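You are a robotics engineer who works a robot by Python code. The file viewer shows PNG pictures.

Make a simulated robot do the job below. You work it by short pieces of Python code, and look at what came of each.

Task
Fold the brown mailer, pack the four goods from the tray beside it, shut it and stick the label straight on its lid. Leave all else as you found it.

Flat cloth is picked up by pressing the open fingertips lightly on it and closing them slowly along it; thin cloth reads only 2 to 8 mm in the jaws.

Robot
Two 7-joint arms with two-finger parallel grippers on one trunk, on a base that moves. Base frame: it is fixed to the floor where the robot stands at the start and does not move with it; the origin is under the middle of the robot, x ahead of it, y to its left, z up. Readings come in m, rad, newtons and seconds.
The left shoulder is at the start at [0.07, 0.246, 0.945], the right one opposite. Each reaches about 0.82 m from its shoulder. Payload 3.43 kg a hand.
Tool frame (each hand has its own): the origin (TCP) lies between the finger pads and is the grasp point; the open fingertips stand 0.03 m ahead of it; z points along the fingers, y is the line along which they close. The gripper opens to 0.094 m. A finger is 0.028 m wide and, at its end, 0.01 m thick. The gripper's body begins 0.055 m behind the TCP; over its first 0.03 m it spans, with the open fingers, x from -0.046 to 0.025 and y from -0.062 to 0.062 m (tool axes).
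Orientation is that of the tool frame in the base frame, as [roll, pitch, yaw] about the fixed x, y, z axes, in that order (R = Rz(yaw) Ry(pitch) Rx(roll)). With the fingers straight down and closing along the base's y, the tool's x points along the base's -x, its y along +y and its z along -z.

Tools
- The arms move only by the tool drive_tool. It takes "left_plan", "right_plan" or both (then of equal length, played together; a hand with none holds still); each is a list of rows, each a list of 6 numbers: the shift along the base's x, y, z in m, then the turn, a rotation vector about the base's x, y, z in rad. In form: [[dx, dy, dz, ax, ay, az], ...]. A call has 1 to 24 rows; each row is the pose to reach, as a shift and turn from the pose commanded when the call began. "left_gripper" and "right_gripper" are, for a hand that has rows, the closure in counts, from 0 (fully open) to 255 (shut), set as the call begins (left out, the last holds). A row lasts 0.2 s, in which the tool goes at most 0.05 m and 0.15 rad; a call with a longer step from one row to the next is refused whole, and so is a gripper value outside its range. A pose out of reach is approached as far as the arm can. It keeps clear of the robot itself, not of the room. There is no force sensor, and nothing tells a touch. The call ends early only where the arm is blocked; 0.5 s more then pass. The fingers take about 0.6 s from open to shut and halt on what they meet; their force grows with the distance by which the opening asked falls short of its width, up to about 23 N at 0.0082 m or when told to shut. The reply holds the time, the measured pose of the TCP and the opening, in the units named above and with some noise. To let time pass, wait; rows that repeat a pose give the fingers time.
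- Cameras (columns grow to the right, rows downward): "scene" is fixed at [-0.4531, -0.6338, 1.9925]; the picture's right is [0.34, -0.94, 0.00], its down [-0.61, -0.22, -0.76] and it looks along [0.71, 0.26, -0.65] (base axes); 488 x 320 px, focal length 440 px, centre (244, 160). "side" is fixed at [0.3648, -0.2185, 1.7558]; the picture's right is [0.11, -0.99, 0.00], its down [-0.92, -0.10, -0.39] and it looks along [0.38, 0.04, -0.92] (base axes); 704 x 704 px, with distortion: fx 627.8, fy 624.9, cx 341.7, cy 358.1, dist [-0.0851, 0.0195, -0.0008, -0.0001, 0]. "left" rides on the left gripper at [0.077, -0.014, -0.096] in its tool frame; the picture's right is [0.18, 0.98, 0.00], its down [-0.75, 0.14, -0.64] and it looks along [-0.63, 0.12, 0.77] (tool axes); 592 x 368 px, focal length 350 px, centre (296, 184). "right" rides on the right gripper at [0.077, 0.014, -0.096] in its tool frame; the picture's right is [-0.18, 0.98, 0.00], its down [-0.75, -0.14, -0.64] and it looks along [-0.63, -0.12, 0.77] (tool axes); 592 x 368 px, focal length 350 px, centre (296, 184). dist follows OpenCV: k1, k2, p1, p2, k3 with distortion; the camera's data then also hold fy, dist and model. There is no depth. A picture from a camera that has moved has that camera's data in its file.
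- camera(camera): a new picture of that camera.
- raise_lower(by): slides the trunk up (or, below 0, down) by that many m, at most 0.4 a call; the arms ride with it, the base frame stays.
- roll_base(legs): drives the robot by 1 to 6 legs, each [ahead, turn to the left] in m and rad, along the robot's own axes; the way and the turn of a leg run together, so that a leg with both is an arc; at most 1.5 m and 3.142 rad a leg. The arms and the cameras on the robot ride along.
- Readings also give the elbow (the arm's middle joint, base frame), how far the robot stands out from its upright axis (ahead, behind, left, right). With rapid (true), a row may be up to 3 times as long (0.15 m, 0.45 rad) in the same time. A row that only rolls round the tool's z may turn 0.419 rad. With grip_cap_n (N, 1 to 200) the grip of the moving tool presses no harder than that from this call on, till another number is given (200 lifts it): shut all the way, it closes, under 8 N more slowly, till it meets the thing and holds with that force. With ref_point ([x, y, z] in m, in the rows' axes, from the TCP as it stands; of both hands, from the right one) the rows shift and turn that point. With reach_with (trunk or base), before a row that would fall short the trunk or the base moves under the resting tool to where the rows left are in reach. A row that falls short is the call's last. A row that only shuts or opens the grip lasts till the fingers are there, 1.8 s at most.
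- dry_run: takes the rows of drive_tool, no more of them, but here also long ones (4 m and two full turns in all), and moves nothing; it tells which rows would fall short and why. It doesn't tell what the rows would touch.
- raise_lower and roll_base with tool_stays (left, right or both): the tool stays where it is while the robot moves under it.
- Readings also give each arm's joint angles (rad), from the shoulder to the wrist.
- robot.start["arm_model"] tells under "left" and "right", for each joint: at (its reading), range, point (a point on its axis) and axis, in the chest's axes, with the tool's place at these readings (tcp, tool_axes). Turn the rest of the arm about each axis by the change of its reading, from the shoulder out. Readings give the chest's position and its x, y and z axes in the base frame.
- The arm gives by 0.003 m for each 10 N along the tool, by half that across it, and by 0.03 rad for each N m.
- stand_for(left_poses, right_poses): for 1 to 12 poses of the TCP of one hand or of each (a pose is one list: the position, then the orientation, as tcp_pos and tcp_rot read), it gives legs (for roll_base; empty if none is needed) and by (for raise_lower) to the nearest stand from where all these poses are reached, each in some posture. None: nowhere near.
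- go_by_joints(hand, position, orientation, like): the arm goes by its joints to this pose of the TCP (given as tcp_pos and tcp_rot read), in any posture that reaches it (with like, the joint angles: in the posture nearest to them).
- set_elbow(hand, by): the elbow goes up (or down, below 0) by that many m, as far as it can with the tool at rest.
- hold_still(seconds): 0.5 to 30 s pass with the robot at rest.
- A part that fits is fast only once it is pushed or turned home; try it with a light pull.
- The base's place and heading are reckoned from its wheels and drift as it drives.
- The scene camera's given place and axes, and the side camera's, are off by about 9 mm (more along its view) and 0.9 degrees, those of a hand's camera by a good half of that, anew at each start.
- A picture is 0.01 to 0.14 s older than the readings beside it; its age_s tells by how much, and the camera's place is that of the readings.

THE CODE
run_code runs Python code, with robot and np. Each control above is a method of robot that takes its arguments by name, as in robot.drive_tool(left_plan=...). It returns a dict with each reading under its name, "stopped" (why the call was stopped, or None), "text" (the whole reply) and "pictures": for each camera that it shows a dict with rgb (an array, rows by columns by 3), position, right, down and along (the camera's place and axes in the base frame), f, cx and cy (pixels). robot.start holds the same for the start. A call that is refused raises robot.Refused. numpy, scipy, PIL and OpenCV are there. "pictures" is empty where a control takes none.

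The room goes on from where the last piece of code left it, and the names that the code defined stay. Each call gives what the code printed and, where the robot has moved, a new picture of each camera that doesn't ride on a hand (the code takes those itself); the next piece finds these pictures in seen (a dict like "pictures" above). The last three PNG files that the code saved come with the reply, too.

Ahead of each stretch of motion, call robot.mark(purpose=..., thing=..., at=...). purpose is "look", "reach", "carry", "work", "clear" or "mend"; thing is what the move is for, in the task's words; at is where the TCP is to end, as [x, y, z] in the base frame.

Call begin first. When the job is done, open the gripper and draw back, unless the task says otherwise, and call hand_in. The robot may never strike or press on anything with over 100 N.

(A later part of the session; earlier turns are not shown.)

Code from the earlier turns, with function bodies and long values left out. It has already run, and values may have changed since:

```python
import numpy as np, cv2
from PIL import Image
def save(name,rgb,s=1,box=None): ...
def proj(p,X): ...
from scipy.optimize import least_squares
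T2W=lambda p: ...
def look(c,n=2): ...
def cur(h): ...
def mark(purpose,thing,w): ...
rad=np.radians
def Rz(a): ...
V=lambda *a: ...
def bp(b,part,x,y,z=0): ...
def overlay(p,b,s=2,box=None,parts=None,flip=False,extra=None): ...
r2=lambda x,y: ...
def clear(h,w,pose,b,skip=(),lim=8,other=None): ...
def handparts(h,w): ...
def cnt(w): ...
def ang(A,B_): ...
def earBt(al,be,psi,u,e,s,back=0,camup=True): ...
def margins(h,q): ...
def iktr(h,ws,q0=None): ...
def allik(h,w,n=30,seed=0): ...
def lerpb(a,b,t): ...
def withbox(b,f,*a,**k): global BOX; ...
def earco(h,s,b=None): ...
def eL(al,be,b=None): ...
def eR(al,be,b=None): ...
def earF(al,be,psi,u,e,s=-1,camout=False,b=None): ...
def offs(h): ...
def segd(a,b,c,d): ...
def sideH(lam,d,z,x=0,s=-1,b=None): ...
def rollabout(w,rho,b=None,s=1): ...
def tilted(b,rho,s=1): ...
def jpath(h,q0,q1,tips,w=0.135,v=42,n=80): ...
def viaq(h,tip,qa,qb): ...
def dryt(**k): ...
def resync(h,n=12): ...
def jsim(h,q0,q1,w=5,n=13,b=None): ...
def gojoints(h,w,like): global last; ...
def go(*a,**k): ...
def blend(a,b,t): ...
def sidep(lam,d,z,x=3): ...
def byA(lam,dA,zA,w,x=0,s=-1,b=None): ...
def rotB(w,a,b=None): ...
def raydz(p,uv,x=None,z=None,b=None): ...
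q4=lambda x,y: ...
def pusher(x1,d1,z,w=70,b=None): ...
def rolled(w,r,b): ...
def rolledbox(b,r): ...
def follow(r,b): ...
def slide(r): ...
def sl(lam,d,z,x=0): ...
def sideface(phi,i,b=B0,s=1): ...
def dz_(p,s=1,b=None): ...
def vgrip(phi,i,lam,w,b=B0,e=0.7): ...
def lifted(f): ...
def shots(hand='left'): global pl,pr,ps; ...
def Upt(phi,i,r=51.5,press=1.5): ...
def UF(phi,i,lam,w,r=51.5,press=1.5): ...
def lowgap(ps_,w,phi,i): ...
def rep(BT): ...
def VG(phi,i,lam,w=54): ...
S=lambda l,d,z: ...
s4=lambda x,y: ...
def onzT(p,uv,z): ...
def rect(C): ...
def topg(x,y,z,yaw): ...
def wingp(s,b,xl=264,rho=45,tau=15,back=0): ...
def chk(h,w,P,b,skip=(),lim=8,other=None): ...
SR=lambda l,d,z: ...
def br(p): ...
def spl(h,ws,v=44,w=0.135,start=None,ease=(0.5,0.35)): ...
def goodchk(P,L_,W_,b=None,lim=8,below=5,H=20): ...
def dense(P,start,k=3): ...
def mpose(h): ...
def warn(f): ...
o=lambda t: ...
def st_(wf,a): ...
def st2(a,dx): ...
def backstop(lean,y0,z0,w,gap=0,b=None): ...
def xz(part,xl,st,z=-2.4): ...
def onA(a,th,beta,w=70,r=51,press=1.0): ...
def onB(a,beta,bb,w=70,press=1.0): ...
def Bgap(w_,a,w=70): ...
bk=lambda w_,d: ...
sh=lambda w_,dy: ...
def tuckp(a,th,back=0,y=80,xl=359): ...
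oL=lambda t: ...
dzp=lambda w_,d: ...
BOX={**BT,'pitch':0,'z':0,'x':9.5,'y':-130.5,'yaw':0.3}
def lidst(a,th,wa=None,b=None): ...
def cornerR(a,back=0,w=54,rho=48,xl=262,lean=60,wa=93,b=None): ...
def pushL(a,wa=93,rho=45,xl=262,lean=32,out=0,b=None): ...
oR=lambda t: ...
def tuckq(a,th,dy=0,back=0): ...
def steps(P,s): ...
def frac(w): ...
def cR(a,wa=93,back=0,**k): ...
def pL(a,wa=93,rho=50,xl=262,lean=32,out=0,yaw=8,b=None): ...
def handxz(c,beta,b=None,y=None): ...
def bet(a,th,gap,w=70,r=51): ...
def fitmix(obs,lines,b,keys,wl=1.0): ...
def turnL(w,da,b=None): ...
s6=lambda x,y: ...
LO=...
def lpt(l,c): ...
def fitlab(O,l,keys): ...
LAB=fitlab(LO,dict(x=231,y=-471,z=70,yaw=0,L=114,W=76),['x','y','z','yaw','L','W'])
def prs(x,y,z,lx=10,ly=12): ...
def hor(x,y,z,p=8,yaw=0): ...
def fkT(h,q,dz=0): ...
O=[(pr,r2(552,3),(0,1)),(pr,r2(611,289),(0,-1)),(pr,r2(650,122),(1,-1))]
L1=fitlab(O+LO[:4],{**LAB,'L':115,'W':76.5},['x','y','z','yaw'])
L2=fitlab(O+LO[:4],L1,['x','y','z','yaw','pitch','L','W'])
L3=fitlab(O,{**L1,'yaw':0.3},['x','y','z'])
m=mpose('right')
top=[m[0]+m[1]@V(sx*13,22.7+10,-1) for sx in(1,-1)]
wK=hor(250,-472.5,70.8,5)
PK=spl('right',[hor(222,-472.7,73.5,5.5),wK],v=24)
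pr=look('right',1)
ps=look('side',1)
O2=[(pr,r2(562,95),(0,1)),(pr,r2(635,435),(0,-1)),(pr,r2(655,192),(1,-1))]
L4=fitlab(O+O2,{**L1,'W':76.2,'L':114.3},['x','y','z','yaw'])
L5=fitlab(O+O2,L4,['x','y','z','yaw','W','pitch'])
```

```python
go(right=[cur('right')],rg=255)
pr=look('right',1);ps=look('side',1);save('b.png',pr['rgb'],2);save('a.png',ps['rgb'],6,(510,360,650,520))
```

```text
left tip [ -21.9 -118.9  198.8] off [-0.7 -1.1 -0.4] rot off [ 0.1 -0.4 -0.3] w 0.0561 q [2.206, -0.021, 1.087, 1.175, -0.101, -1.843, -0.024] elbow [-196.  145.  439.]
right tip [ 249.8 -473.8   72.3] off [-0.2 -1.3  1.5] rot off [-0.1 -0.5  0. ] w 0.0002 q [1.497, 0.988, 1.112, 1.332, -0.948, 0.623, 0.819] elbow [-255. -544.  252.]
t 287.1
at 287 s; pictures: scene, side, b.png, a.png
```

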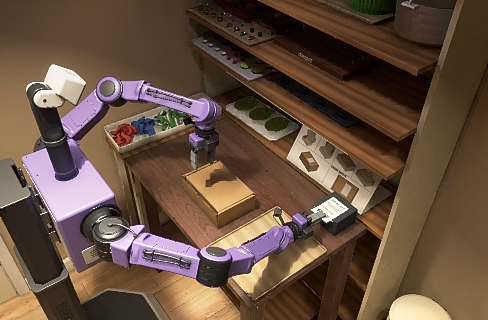

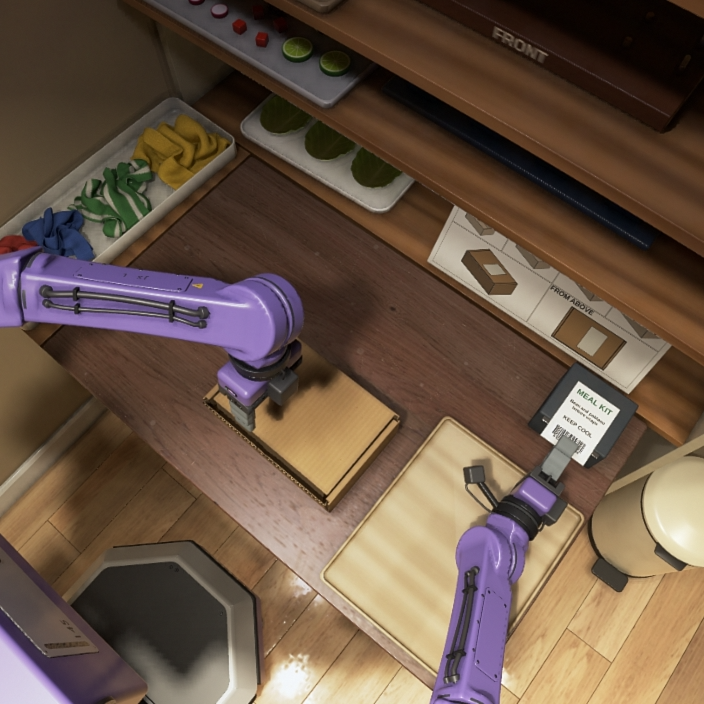

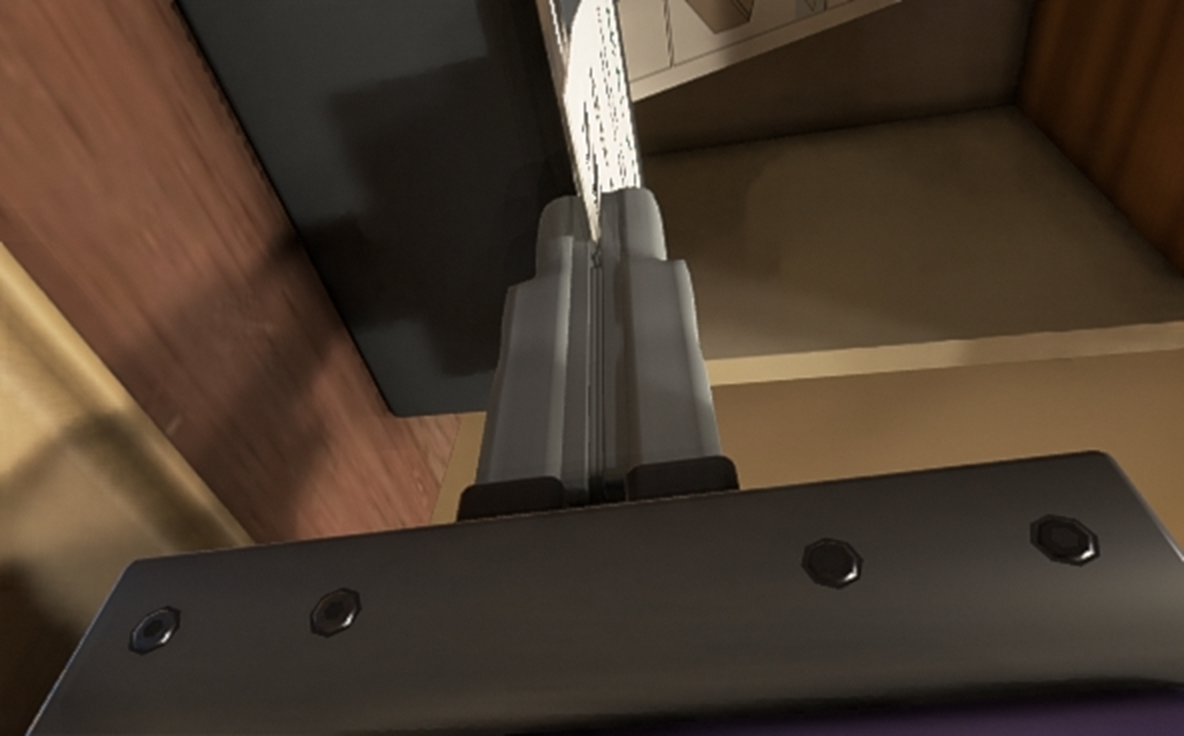

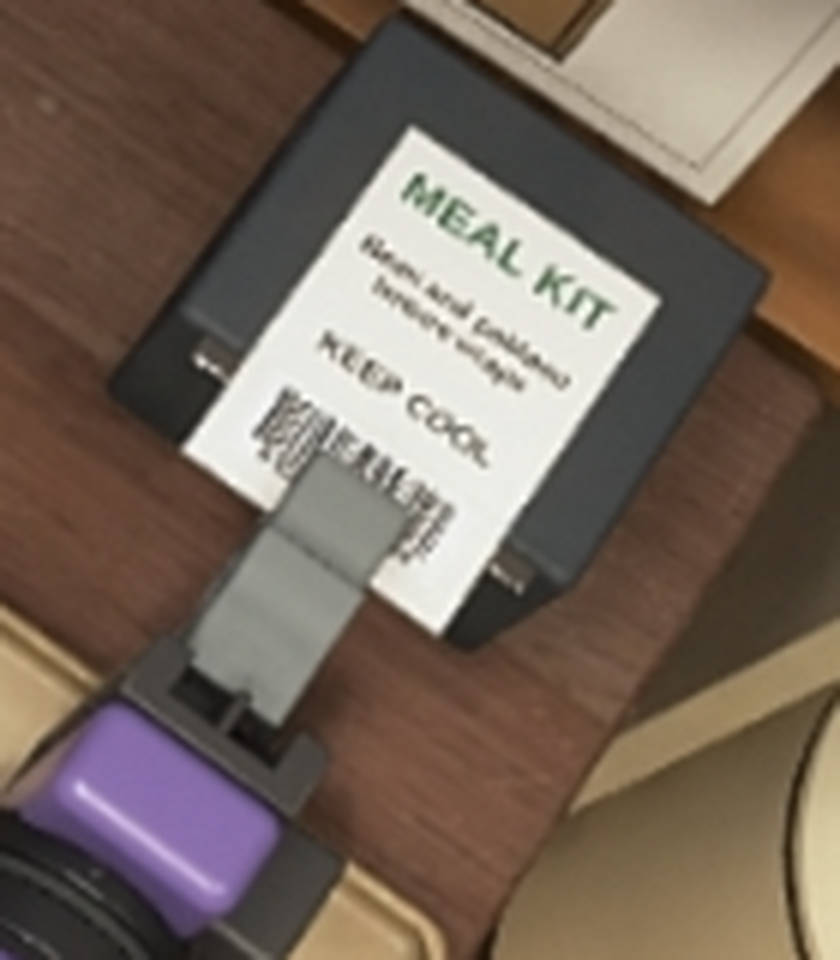

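```python
PP=spl('right',[hor(250,-472.5,80,9),hor(250,-472.5,96,14)],v=8)
mark('carry','label',PP[-1])
go(right=PP)
pr=look('right',1);ps=look('side',1);save('b.png',pr['rgb'],2);save('a.png',ps['rgb'],6,(510,360,650,520));psc=look('scene',1);save('c.png',psc['rgb'],10,(275,180,375,255))
```

```text
left tip [ -21.6 -119.8  198.7] off [-0.4 -2.  -0.5] rot off [ 0.2 -0.3 -0.4] w 0.0561 q [2.206, -0.021, 1.087, 1.175, -0.101, -1.843, -0.024] elbow [-196.  145.  439.]
right tip [ 251.  -473.5   93.7] off [ 1.  -1.  -2.3] rot off [-0.2  0.  -0. ] w 0.0002 q [1.737, 1.005, 0.948, 1.41, -0.452, 0.445, 0.524] elbow [-258. -547.  292.]
t 288.7
at 289 s; pictures: scene, side, b.png, a.png, c.png
```

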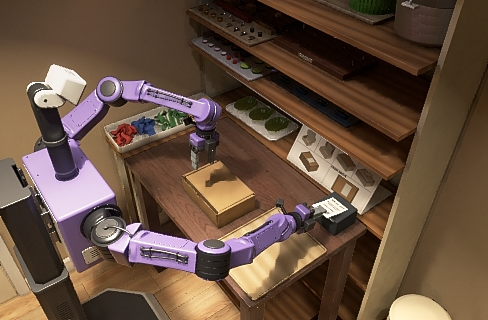

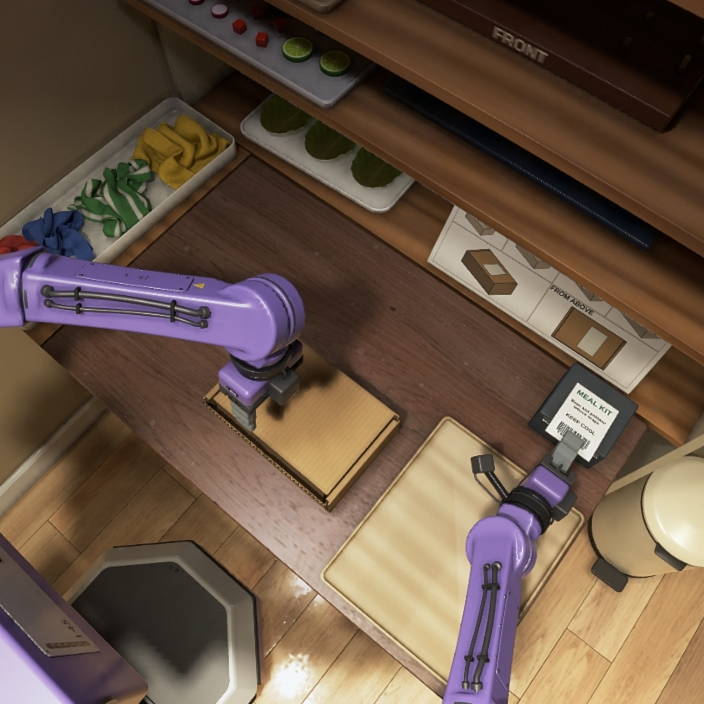

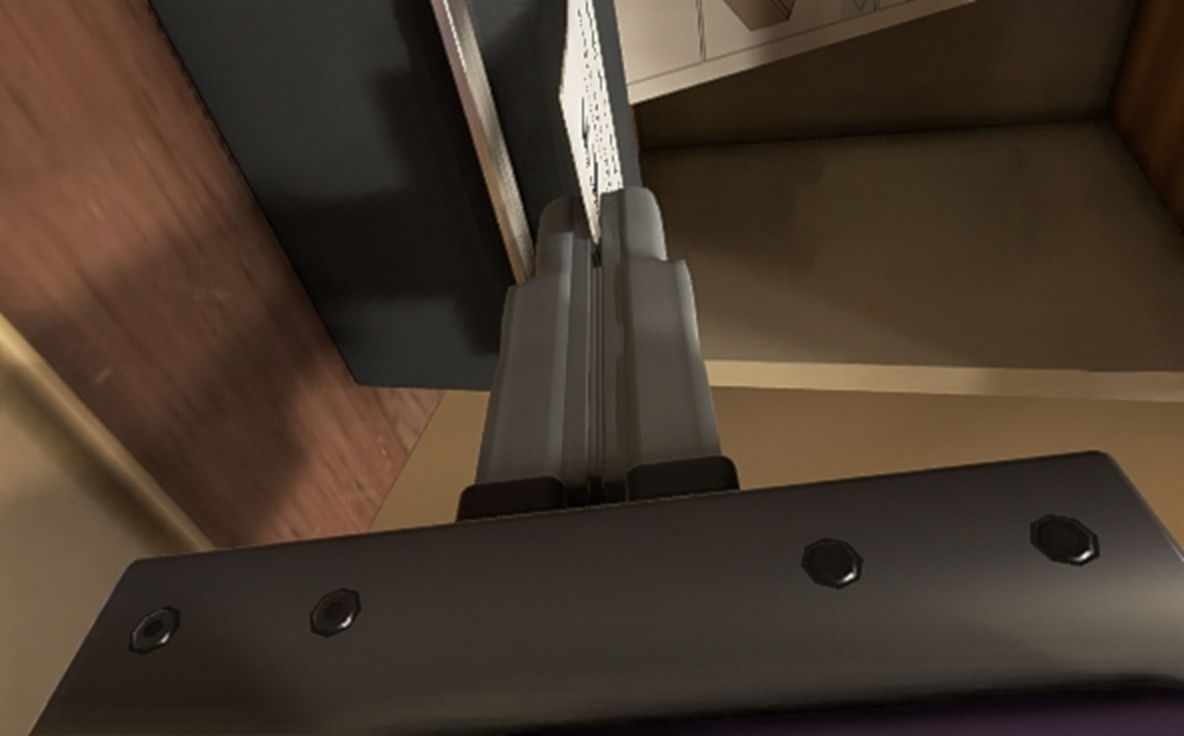

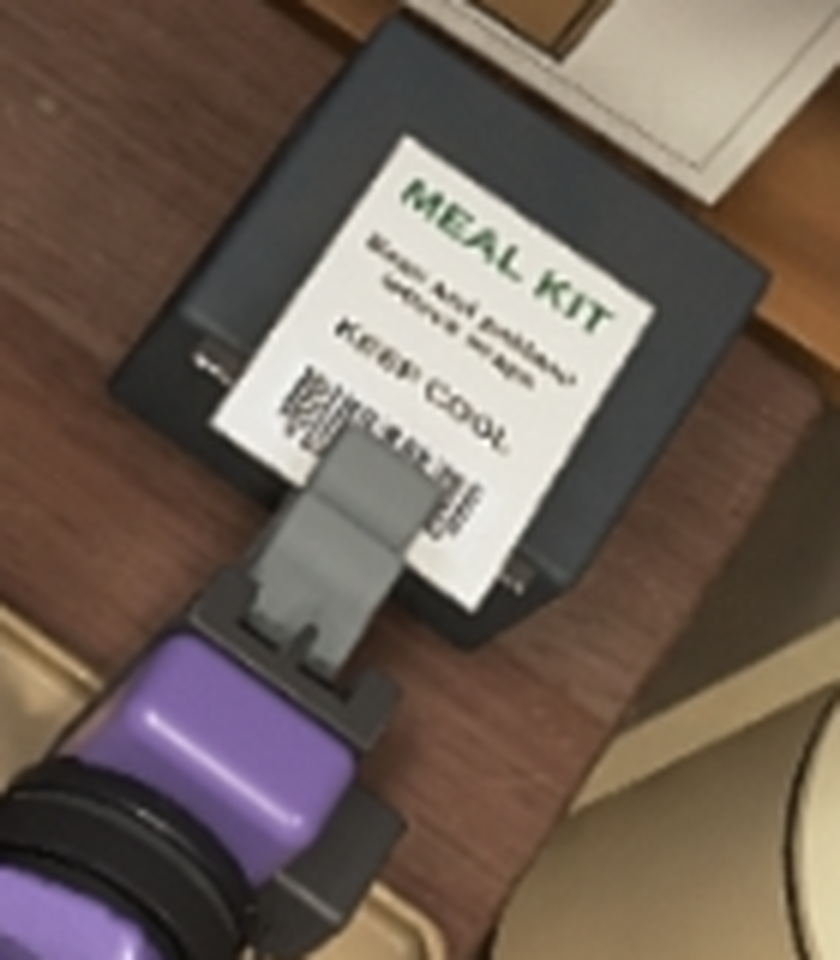

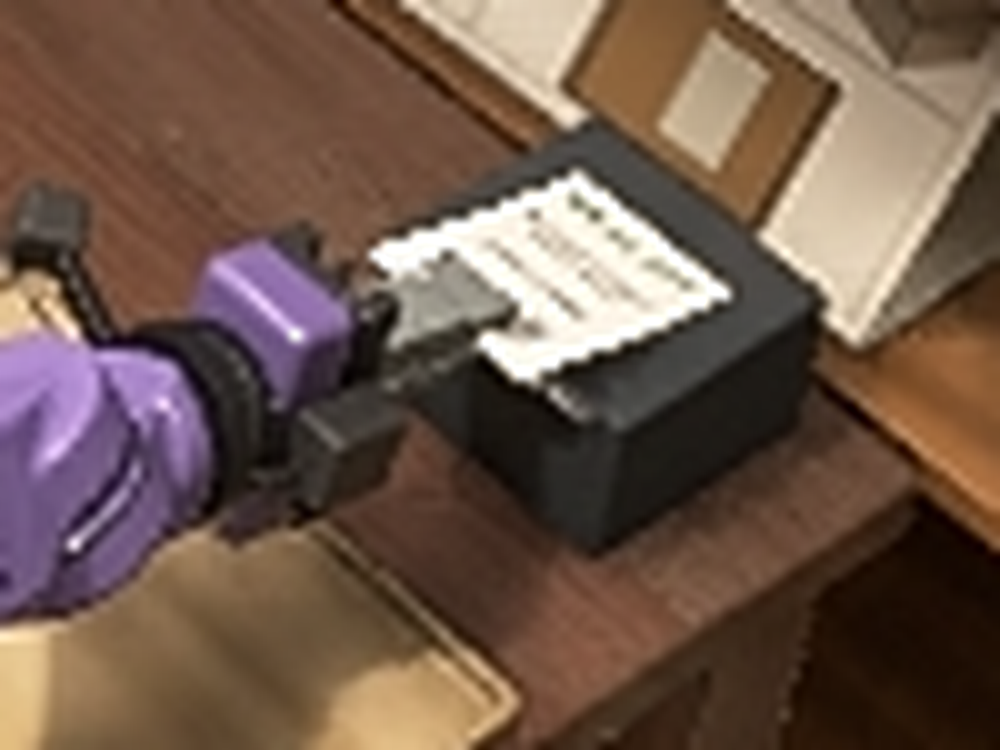

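```python
PP=spl('right',[hor(248,-472,112,12),hor(228,-462,128,8)],v=18)
mark('carry','label',PP[-1])
go(right=PP)
pr=look('right',1);ps=look('side',1);save('b.png',pr['rgb'],2);save('a.png',ps['rgb'],6,(510,360,650,520));psc=look('scene',1);save('c.png',psc['rgb'],10,(275,180,375,255))
```

```text
left tip [ -21.6 -119.8  198.7] off [-0.3 -1.9 -0.5] rot off [ 0.2 -0.3 -0.4] w 0.0561 q [2.206, -0.021, 1.087, 1.175, -0.101, -1.843, -0.024] elbow [-196.  147.  439.]
right tip [ 228.4 -461.7  127. ] off [ 0.4  0.3 -1. ] rot off [ 0.2  0.1 -0. ] w 0.0002 q [1.765, 1.103, 0.977, 1.576, -0.572, 0.578, 0.494] elbow [-282. -564.  292.]
t 290.1
at 290 s; pictures: scene, side, b.png, a.png, c.png
```

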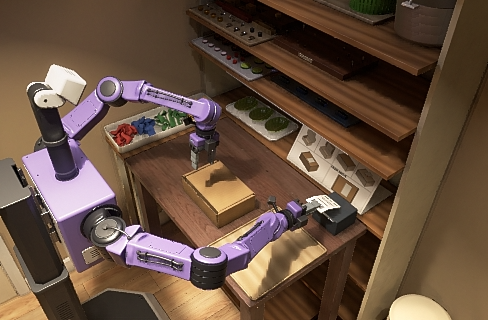

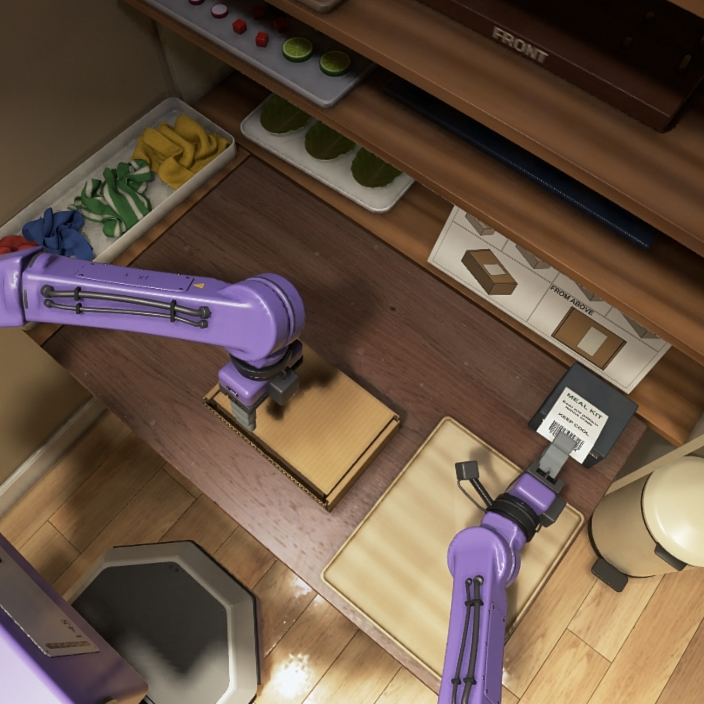

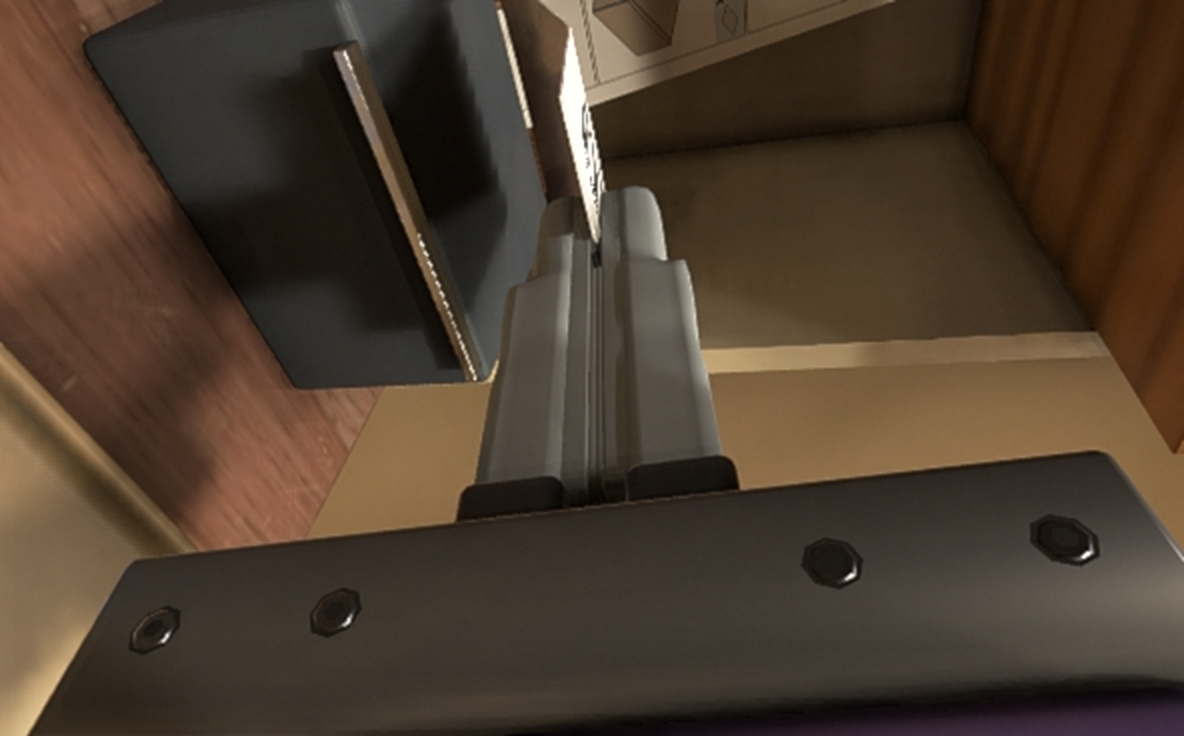

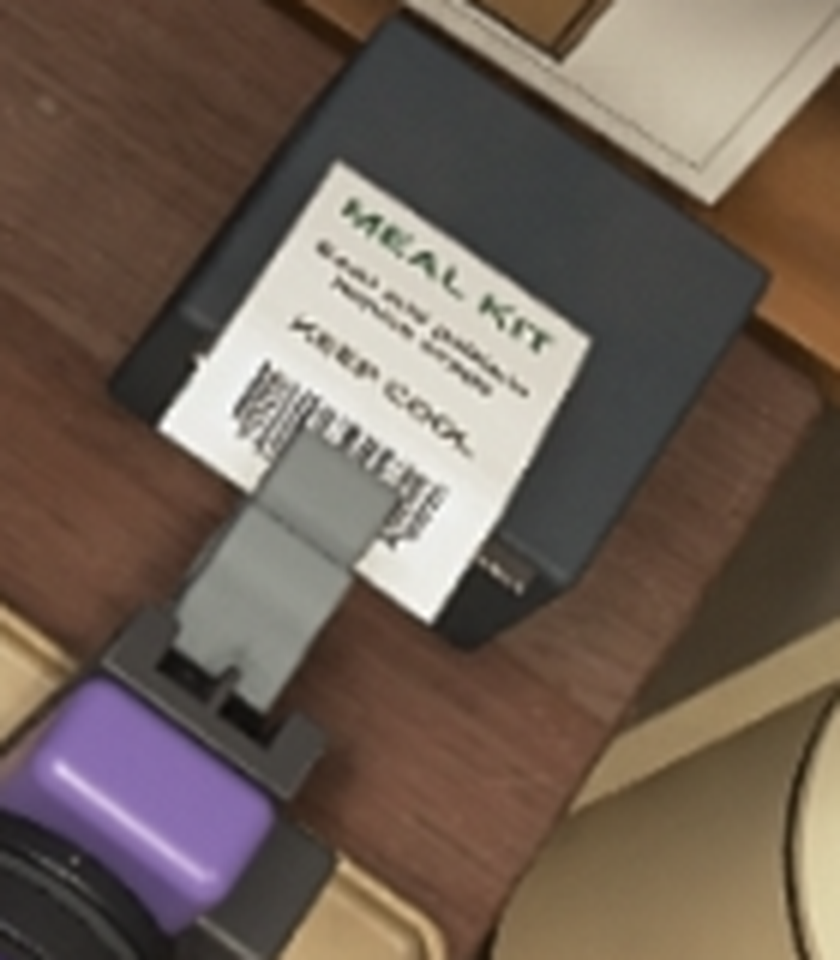

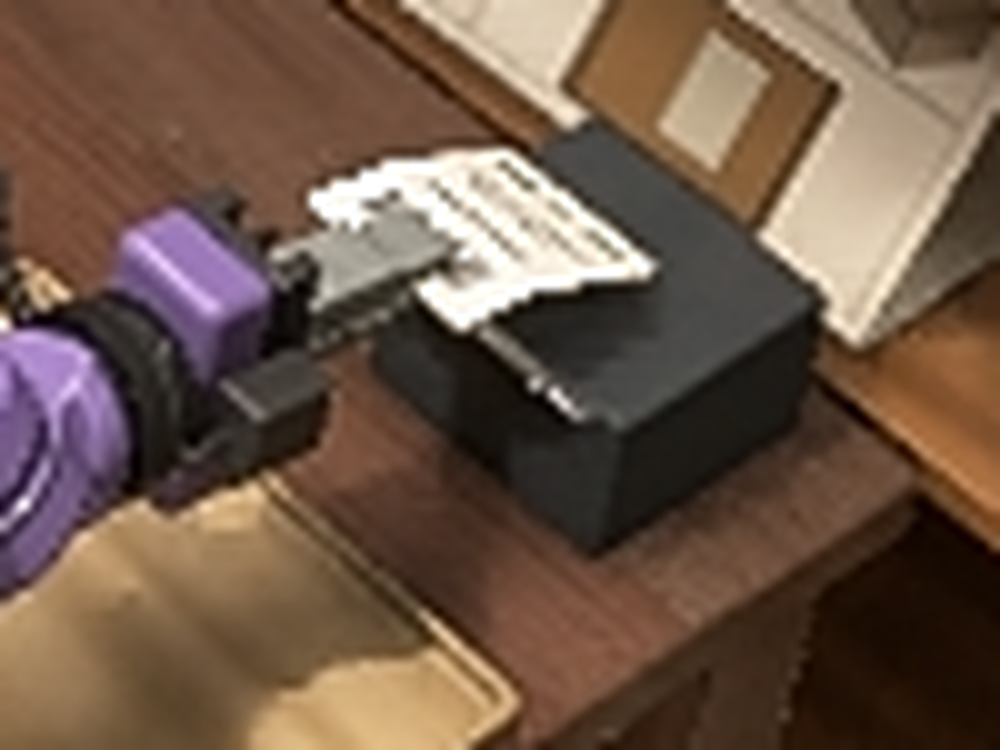

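```python
def labchain(w,ang,dep=19.5,dy=3.6,yaw=0.7,n=4,L=114.3):
    "centre line nodes of the held label; w tool pose with tool y up"
    Rm=np.c_[w[1][:,2],w[1][:,0],w[1][:,1]]@Rz(yaw);p=w[0]-w[1][:,2]*dep+w[1][:,0]*dy;N=[p];A=np.cumsum([0]+list(ang))
    for a in A: N.append(N[-1]+Rm@V(np.cos(rad(a)),0,-np.sin(rad(a)))*L/n)
    return np.array(N),Rm[:,1]
m=mpose('right');sS=lambda x,y:V(x/6+510,y/6+360);sC=lambda x,y:V(x/10+275,y/10+180)
OB=[(ps,sS(337,161),4,1,0),(ps,sS(592,341),4,-1,0),(ps,sS(159,428),0,1,0),(ps,sS(432,625),0,-1,0),(psc,sC(505,148),4,1,1),(psc,sC(657,268),4,-1,1),(psc,sC(308,198),0,1,1),(psc,sC(458,333),0,-1,1),(pr,r2(560,97),0,1,2),(pr,r2(570,28),1,1,2)]
def rr(x):
    N,yv=labchain(m,x[0]*V(9,4,1)/9,dep=x[1],dy=x[2],yaw=x[3]);off=[x[4:6],x[6:8],V(0,0)]
    return np.concatenate([proj(p,T2W(N[i]+yv*38.1*s))[0]+off[c]-uv for p,uv,i,s,c in OB]+[[(x[1]-19.5)*0.5,(x[2]-3.6)*0.5]])
s=least_squares(rr,[20,19.5,3.6,0.7,0,0,0,0]);print(s.x.round(2),s.fun.round(1));N,yv=labchain(m,s.x[0]*V(9,4,1)/9,*s.x[1:4]);print(N.round(1),m[0])
save('b.png',pr['rgb'],8,(230,0,330,140))
```

```text
[11.85 20.01  3.87  1.57  4.69  2.13  1.11  0.69] [-0.7  0.2 -0.7 -1.3  0.7  1.3  0.7 -0.2 -0.1 -0.   0.2 -0.2 -0.4  0.6  0.3 -0.3  0.2 -2.2 -2.2  2.9  0.3  0.1]
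[[ 208.6 -457.8  129.9]
 [ 236.8 -457.   125.8]
 [ 263.7 -456.2  116.1]
 [ 289.5 -455.5  103.9]
 [ 315.1 -454.7   91.2]] [ 228.37 -461.69  127.03]
at 290 s; pictures: b.png
```

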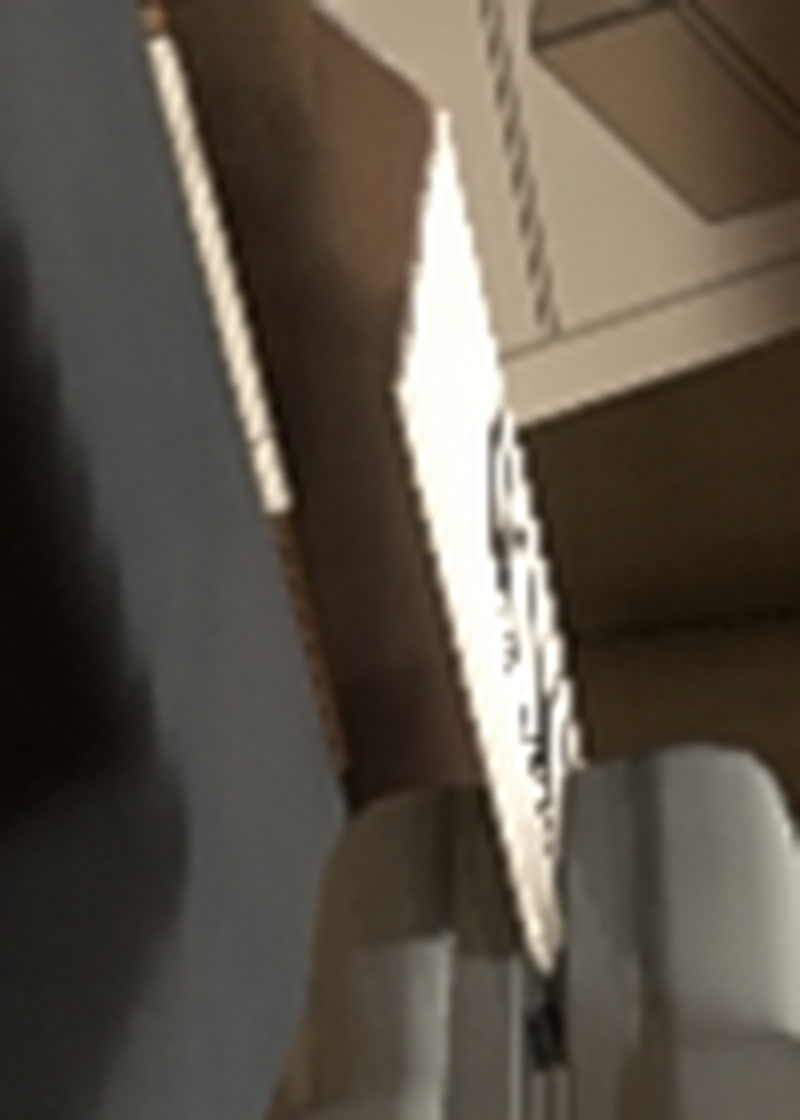

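```python
OB=[(p,uv,3 if i==4 else i,s_,c) for p,uv,i,s_,c in OB]
def rr(x):
    N,yv=labchain(m,x[0]*V(1,0.25),dep=x[1],dy=x[2],yaw=x[3],n=3);off=[x[4:6],x[6:8],V(0,0)]
    return np.concatenate([proj(p,T2W(N[i]+yv*38.1*s))[0]+off[c]-uv for p,uv,i,s,c in OB]+[[(x[1]-19.5)*0.5,(x[2]-3.6)*0.5]])
s=least_squares(rr,[20,19.5,3.6,0.7,0,0,0,0]);print(s.x.round(2),s.fun.round(1));LP=s.x[:4];N,yv=labchain(m,LP[0]*V(1,.25),*LP[1:4],n=3);print(N.round(1),m[0])
psA=look('side',4);save('a.png',psA['rgb'],6,(195,330,415,520))
```

```text
[15.81 20.41  2.97  0.06  3.53  0.95  0.74  0.27] [ 0.3  0.3 -0.2 -0.3  0.3  0.2 -0.4 -0.2  0.3  0.1  0.3  0.2 -0.4  0.2 -0.2 -0.5  0.9 -0.  -0.5 -0.1  0.5 -0.3]
[[ 208.2 -458.7  129.9]
 [ 245.9 -458.7  124.5]
 [ 280.7 -458.6  109.1]
 [ 314.4 -458.5   91.3]] [ 228.37 -461.69  127.03]
at 290 s; pictures: a.png
```

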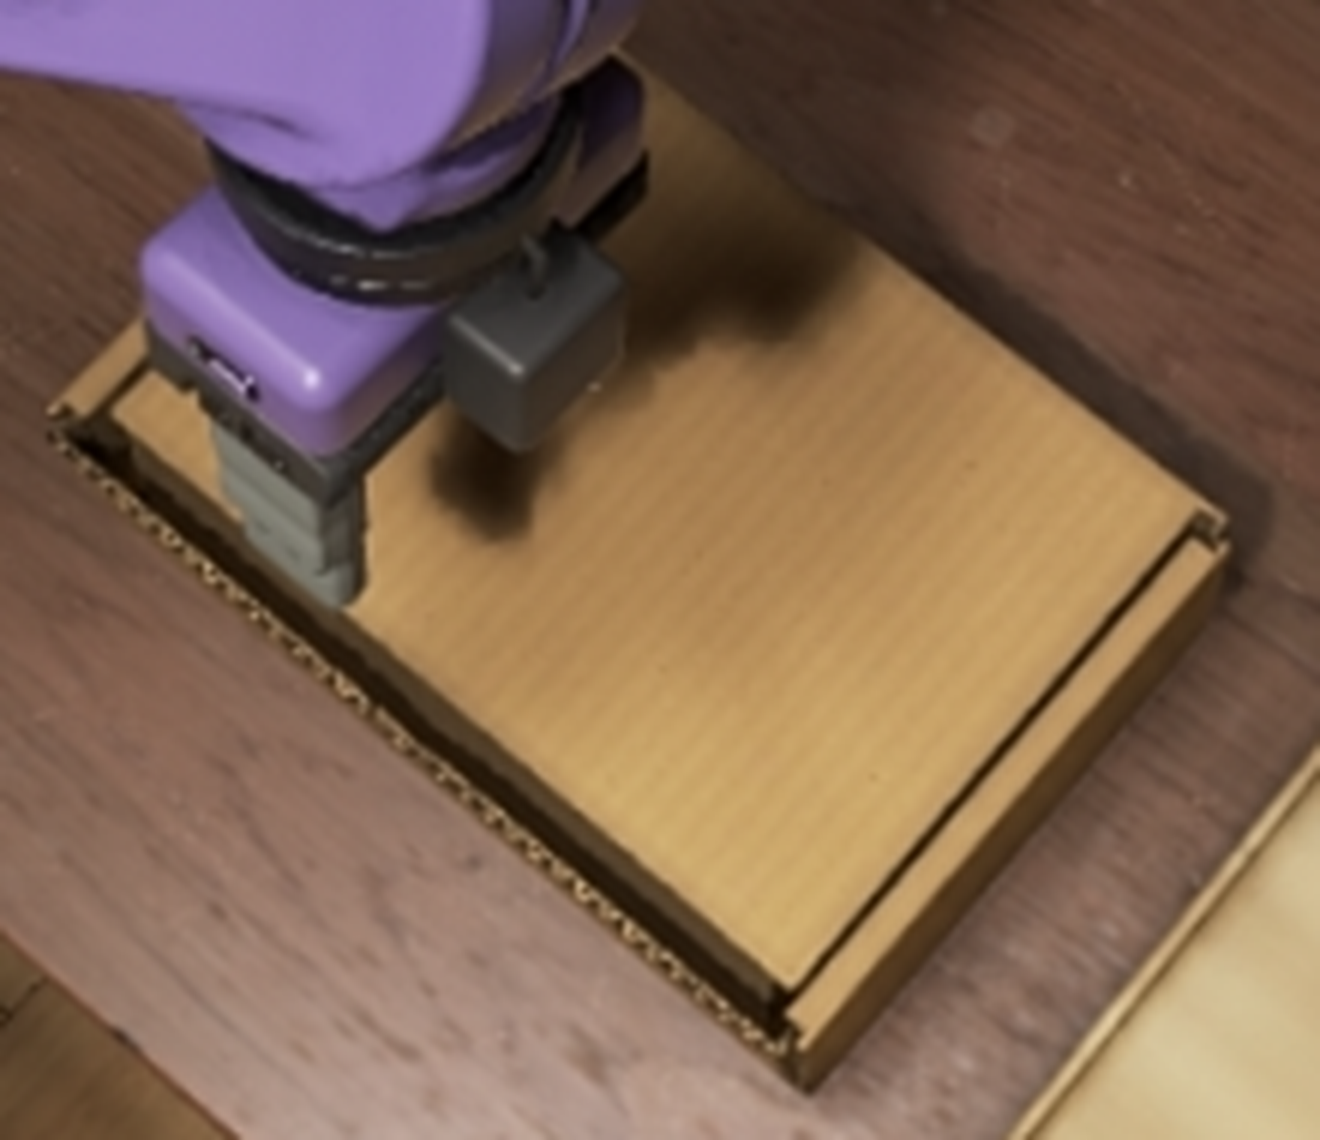

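```python
sB=lambda x,y:V(x/6+195,y/6+330)
FLc,FRc,BRc=onzT(psA,sB(108,410),75.5),onzT(psA,sB(795,990),75.5),onzT(psA,sB(1200,512),79)
print(FLc,FRc,BRc,np.degrees(np.arctan2(-(FLc-FRc)[0],(FLc-FRc)[1])),np.degrees(np.arctan2((BRc-FRc)[1],(BRc-FRc)[0])))
print([bp(BOX,'lid',*c,-2.4).round(1) for c in((321,115.5),(321,-115.5),(159,-115.5))])
XC,YC=40.5,-148.8;XF=XC+57.15
def farpose(z,p,xf=XF,yaw=-0.2):
    w=hor(0,0,z,p,yaw);N,_=labchain(w,LP[0]*V(1,.25)*np.cos(rad(p+18))/np.cos(rad(26)),LP[1],LP[2],0.4,n=3);return hor(xf-N[-1][0],YC-N[1][1],z,p,yaw),N[-1][2]
wH,zf=farpose(124,5);print(wH[0],zf)
PC=spl('right',[hor(170,-400,146,5),hor(70,-260,148,5),hor(wH[0][0]+4,-175,138,5),wH],v=40)
wLs=prs(60,-45,150,0,0)
PLs=spl('left',[wLs],v=22)
print(len(PC),len(PLs))
E,Q,EL,WR=iktr('right',PC);print((E*1000).round(0),Q[-1].round(2),EL[-1].round(0))
E,Q,EL,WR=iktr('left',PLs+[prs(79,-120,100,0,0),prs(79,-149,78,0,0)]);print((E*1000).round(0),Q[-1].round(2),EL[-1].round(0))
chk('right',0,PC,BOX,lim=12,other=('left',10,PLs))
for w in PC: print(w[0].round(0),labchain(w,LP[0]*V(1,.25),*LP[1:4],n=3)[0][-1].round(0))
```

```text
[-39.1   -9.56  75.5 ] [ -41.79 -242.97   75.5 ] [ 116.53 -245.18   79.  ] -0.6596740555954951 -0.7962723145574433
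[array([-40.3, -12.6,  73.1]), array([ -39.4, -243.6,   73.1]), array([ 122.6, -243. ,   78. ])]
[  10.03 -151.98  124.  ] 92.4372008411123
11 7
[0. 0. 0. 0. 0. 0. 0. 0. 0. 0. 0.] [ 1.72  0.55  0.97  2.3  -0.83  2.13 -0.24] [-176. -446.  301.]
[0. 0. 0. 0. 0. 0. 0. 0. 0.] [ 1.82 -0.29  1.    0.64 -0.38 -1.7  -0.26] [-172.   72.  332.]
[ 214. -449.  133.] [ 301. -445.   99.]
[ 188. -421.  143.] [ 275. -418.  110.]
[ 162. -391.  146.] [ 250. -388.  115.]
[ 138. -359.  147.] [ 226. -356.  116.]
[ 116. -327.  148.] [ 203. -324.  117.]
[  93. -294.  148.] [ 181. -291.  117.]
[  71. -262.  148.] [ 159. -258.  117.]
[  47. -230.  147.] [ 135. -227.  116.]
[  24. -198.  143.] [ 112. -195.  112.]
[  11. -163.  132.] [  99. -160.  101.]
[  10. -152.  124.] [  98. -149.   93.]
at 290 s; pictures: none, as the robot has not moved
```

```python
mark('carry','label',PC[-1])
go(left=PLs,right=PC,lg=cnt(10))
ps=look('side',3);pl=look('left',1);pr=look('right',1)
save('a.png',ps['rgb'],6,(195,330,415,520));Image.fromarray(np.concatenate([np.array(Image.fromarray(p['rgb']).resize((1184,736),Image.LANCZOS)) for p in(pl,pr)])).save('b.png')
```

```text
left tip [ 61.9 -45.2 149.8] off [ 1.9 -0.2 -0.2] rot off [ 0.2 -0.3 -0.8] w 0.0097 q [2.114, 0.106, 0.99, 1.182, -0.379, -1.637, -0.26] elbow [-177.  183.  417.]
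right tip [  10.5 -153.4  124. ] off [ 0.5 -1.4 -0. ] rot off [-0.  -0.1  0.1] w 0.0002 q [1.702, 0.56, 0.977, 2.302, -0.843, 2.131, -0.253] elbow [-176. -447.  300.]
t 292.8
at 293 s; pictures: scene, side, a.png, b.png
```

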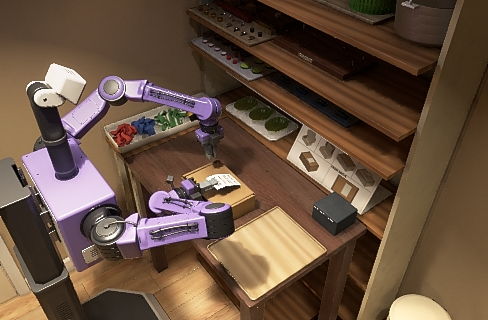

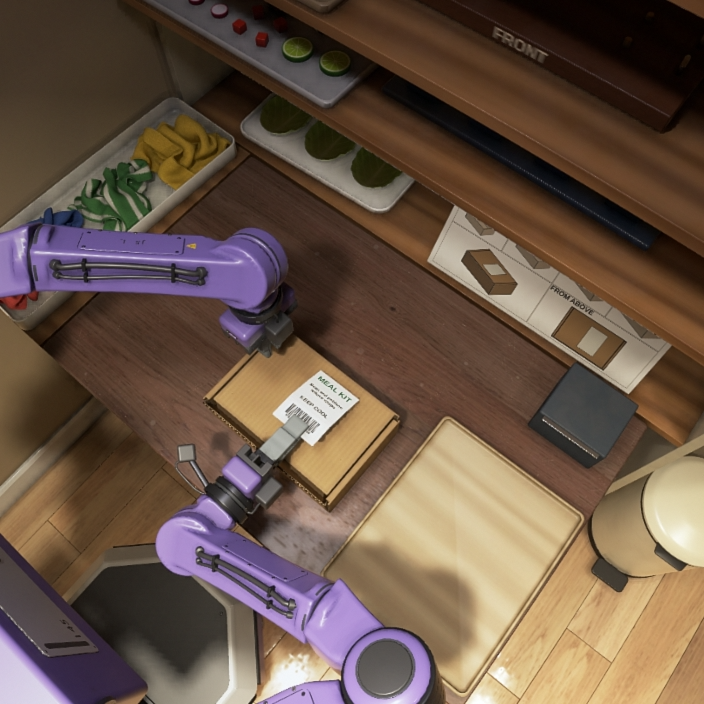

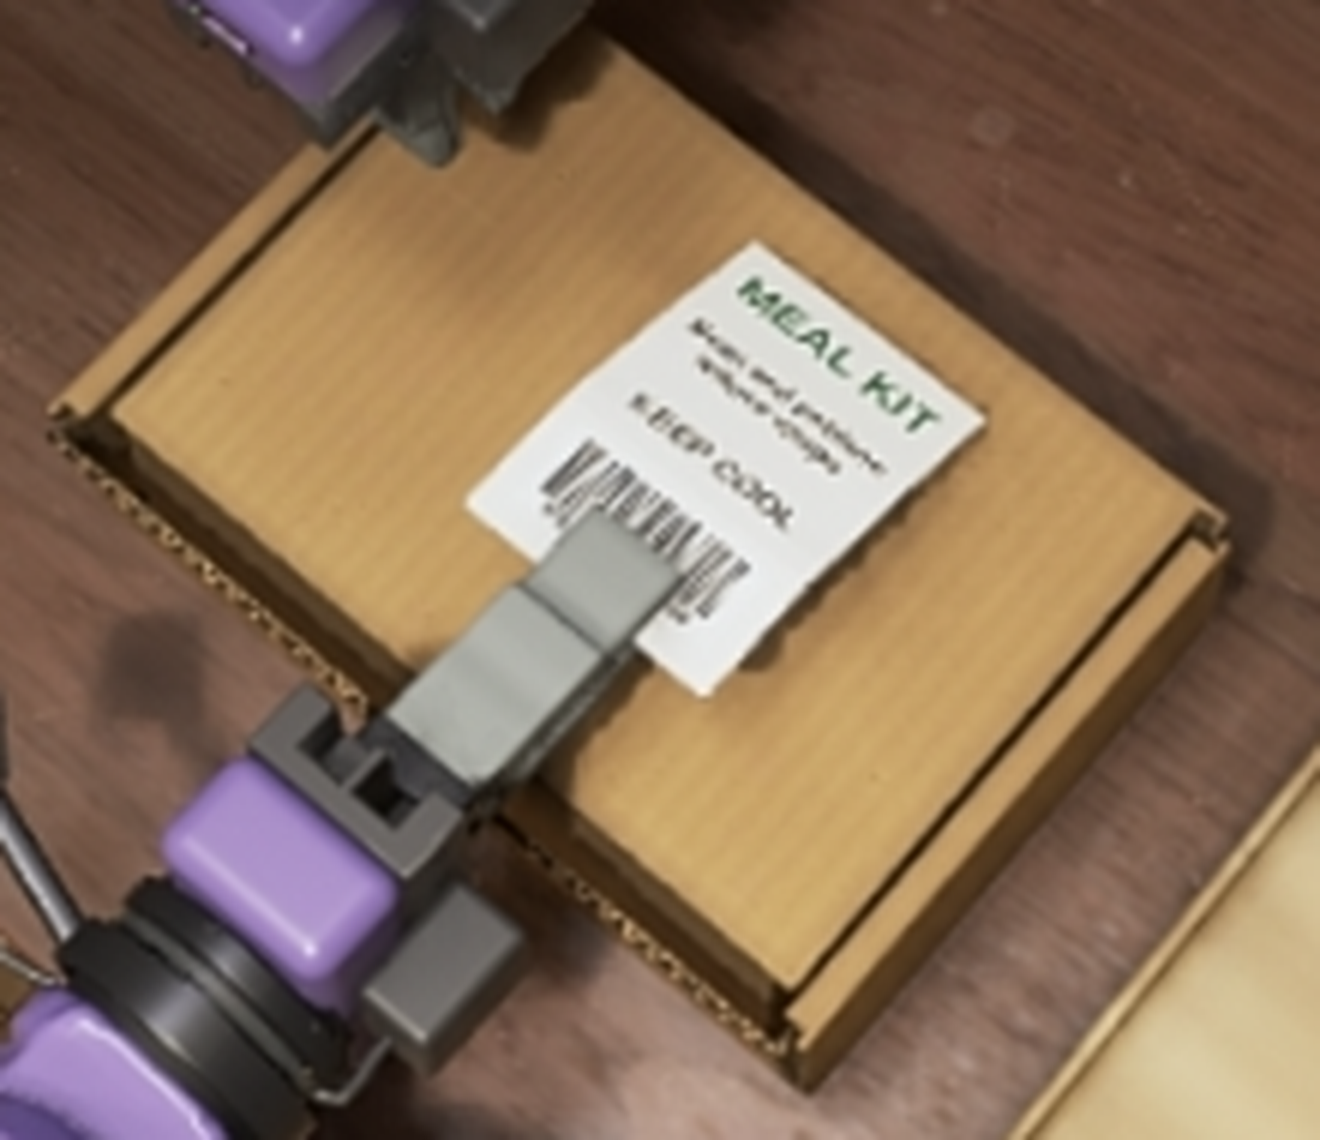

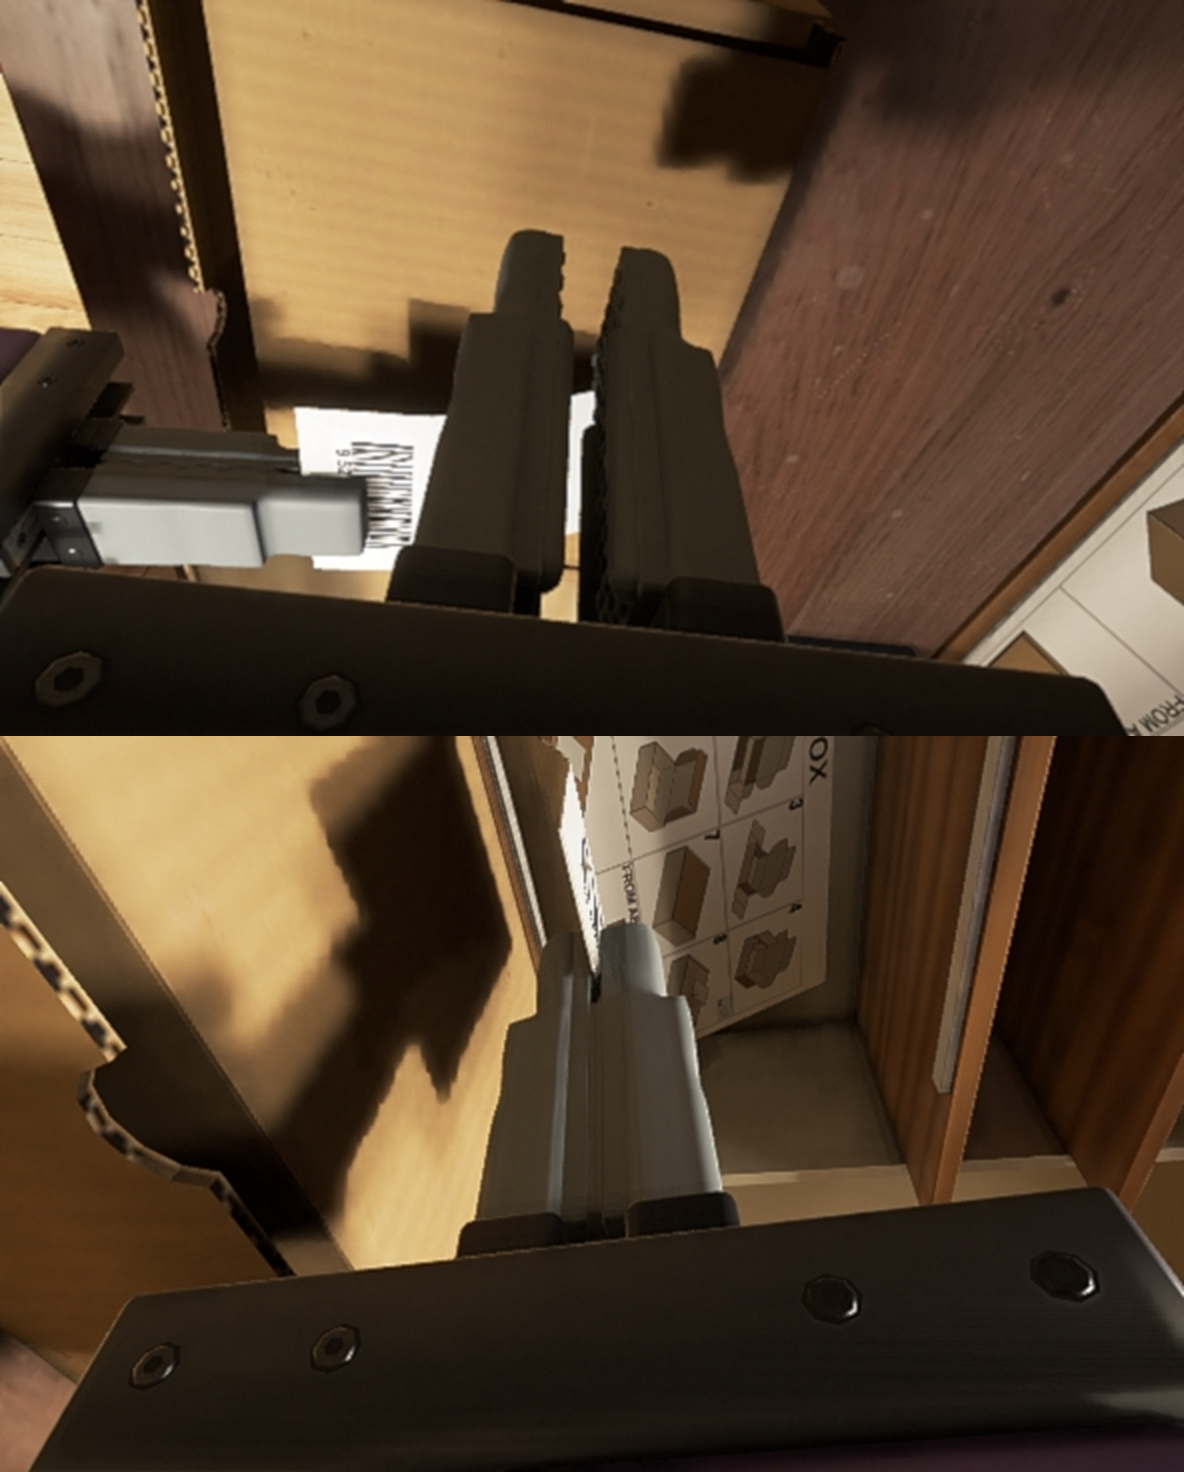

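```python
def eyaw(a,b): d=a-b;return round(float(np.degrees(np.arctan2(-d[0],d[1]))),2)
def subedge(p,A,B,n=30,hw=2.5):
    "subpixel points on the strongest edge near the line A-B"
    from scipy.ndimage import map_coordinates
    g=p['rgb'].astype(float);A=np.array(A,float);B=np.array(B,float);d=(B-A)/np.linalg.norm(B-A);nn=V(-d[1],d[0]);out=[]
    ss=np.linspace(-hw,hw,41)
    for t in np.linspace(0.08,0.92,n):
        q=A+(B-A)*t+ss[:,None]*nn-0.5;v=np.stack([map_coordinates(g[...,c],[q[:,1],q[:,0]],order=1) for c in range(3)],1);gr=np.linalg.norm(np.diff(v,axis=0),axis=1)**2
        out.append(A+(B-A)*t+nn*((ss[1:]+ss[:-1])/2*gr).sum()/gr.sum())
    return np.array(out)
def lineT(p,A,B,z,**k):
    X=np.array([onzT(p,u,z) for u in subedge(p,A,B,**k)]);c=X.mean(0);d=np.linalg.svd(X-c)[2][0];a=np.degrees(np.arctan2(d[1],d[0]));return c.round(1),round(float((a+45)%90-45),2)
print('label far',lineT(ps,sB(753,240),sB(987,419),92.5))
print('lid back',lineT(ps,sB(610,45),sB(1190,504),79))
print('lid right',lineT(ps,sB(795,990),sB(1195,515),77,hw=1.2))
print('lid front L',lineT(ps,sB(135,438),sB(400,660),75,hw=1.5),'R',lineT(ps,sB(580,810),sB(790,987),75,hw=1.5))
n0,n1=onzT(ps,sB(465,503),126),onzT(ps,sB(706,698),126);f0,f1=onzT(ps,sB(753,240),92.5),onzT(ps,sB(987,419),92.5)
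print(n0,n1,eyaw(n0,n1),f0,f1,eyaw(f0,f1))
print('left cam near',eyaw(onzT(pl,r2(295,407),126),onzT(pl,r2(314,568),126)),onzT(pl,r2(295,407),126),onzT(pl,r2(314,568),126),'lid front',lineT(pl,r2(204,0),r2(245,280),75),'back',lineT(pl,r2(790,185),r2(722,360),79))
```

```text
label far (array([  98.3, -151.9,   92.5]), -0.31)
lid back (array([ 120.8, -144.3,   79. ]), -0.8)
lid right (array([  35.5, -243.5,   77. ]), -0.49)
lid front L (array([-39.9, -66.9,  75. ]), -0.59) R (array([ -41.7, -207.5,   75. ]), -1.09)
[  -8.15 -112.85  126.  ] [  -8.32 -189.26  126.  ] -0.13 [  98.15 -112.96   92.5 ] [  98.04 -190.23   92.5 ] -0.08
left cam near -0.16 [  -8.19 -113.66  126.  ] [  -8.41 -191.78  126.  ] lid front (array([-39.3, -63.6,  75. ]), -0.4) back (array([122.5, -76.2,  79. ]), -0.35)
at 293 s; pictures: none, as the robot has not moved
```

```python
yR=cur('right')[0][1]+4.2;yw=-0.65
PD=[hor(9.8,yR-1.2,119,5,yw+0.1),hor(9.3,yR,112,5.3,yw),hor(7.8,yR,105,6.2,yw),hor(6.6,yR,98.5,7.3,yw),hor(6.2,yR,94.5,8,yw)]
PLa=spl('left',[prs(72,-95,132,0,0),prs(79,-140,108,0,0)],v=26)
print(len(PLa));
s=warn(lambda:chk('right',0,PD,BOX,lim=2))
print(clear('right',0,PD[-1],BOX,lim=8,other=('left',10,prs(79,-148,76,0,0))))
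if not s:
    mark('carry','label',PD[-1])
    go(left=PLa,right=PD)
    ps=look('side',2);pl=look('left',1);pr=look('right',1)
    def pics():
        save('a.png',ps['rgb'],6,(195,330,415,520));Image.fromarray(np.concatenate([np.array(Image.fromarray(p['rgb']).resize((1184,736),Image.LANCZOS)) for p in(pl,pr)])).save('b.png')
    pics()
```

```text
6
[]
left tip [  79.6 -140.6  108.7] off [ 0.6 -0.6  0.7] rot off [ 0.2 -0.2 -0.8] w 0.0097 q [1.892, -0.26, 0.997, 0.674, -0.332, -1.737, -0.262] elbow [-176.   79.  353.]
right tip [   6.3 -145.8   94. ] off [ 0.1  2.  -0.5] rot off [-0.1  0.1  0.1] w 0.0002 q [1.653, 0.518, 0.969, 2.26, -0.824, 2.133, -0.232] elbow [-172. -438.  287.]
t 294.4
at 294 s; pictures: scene, side, a.png, b.png
```

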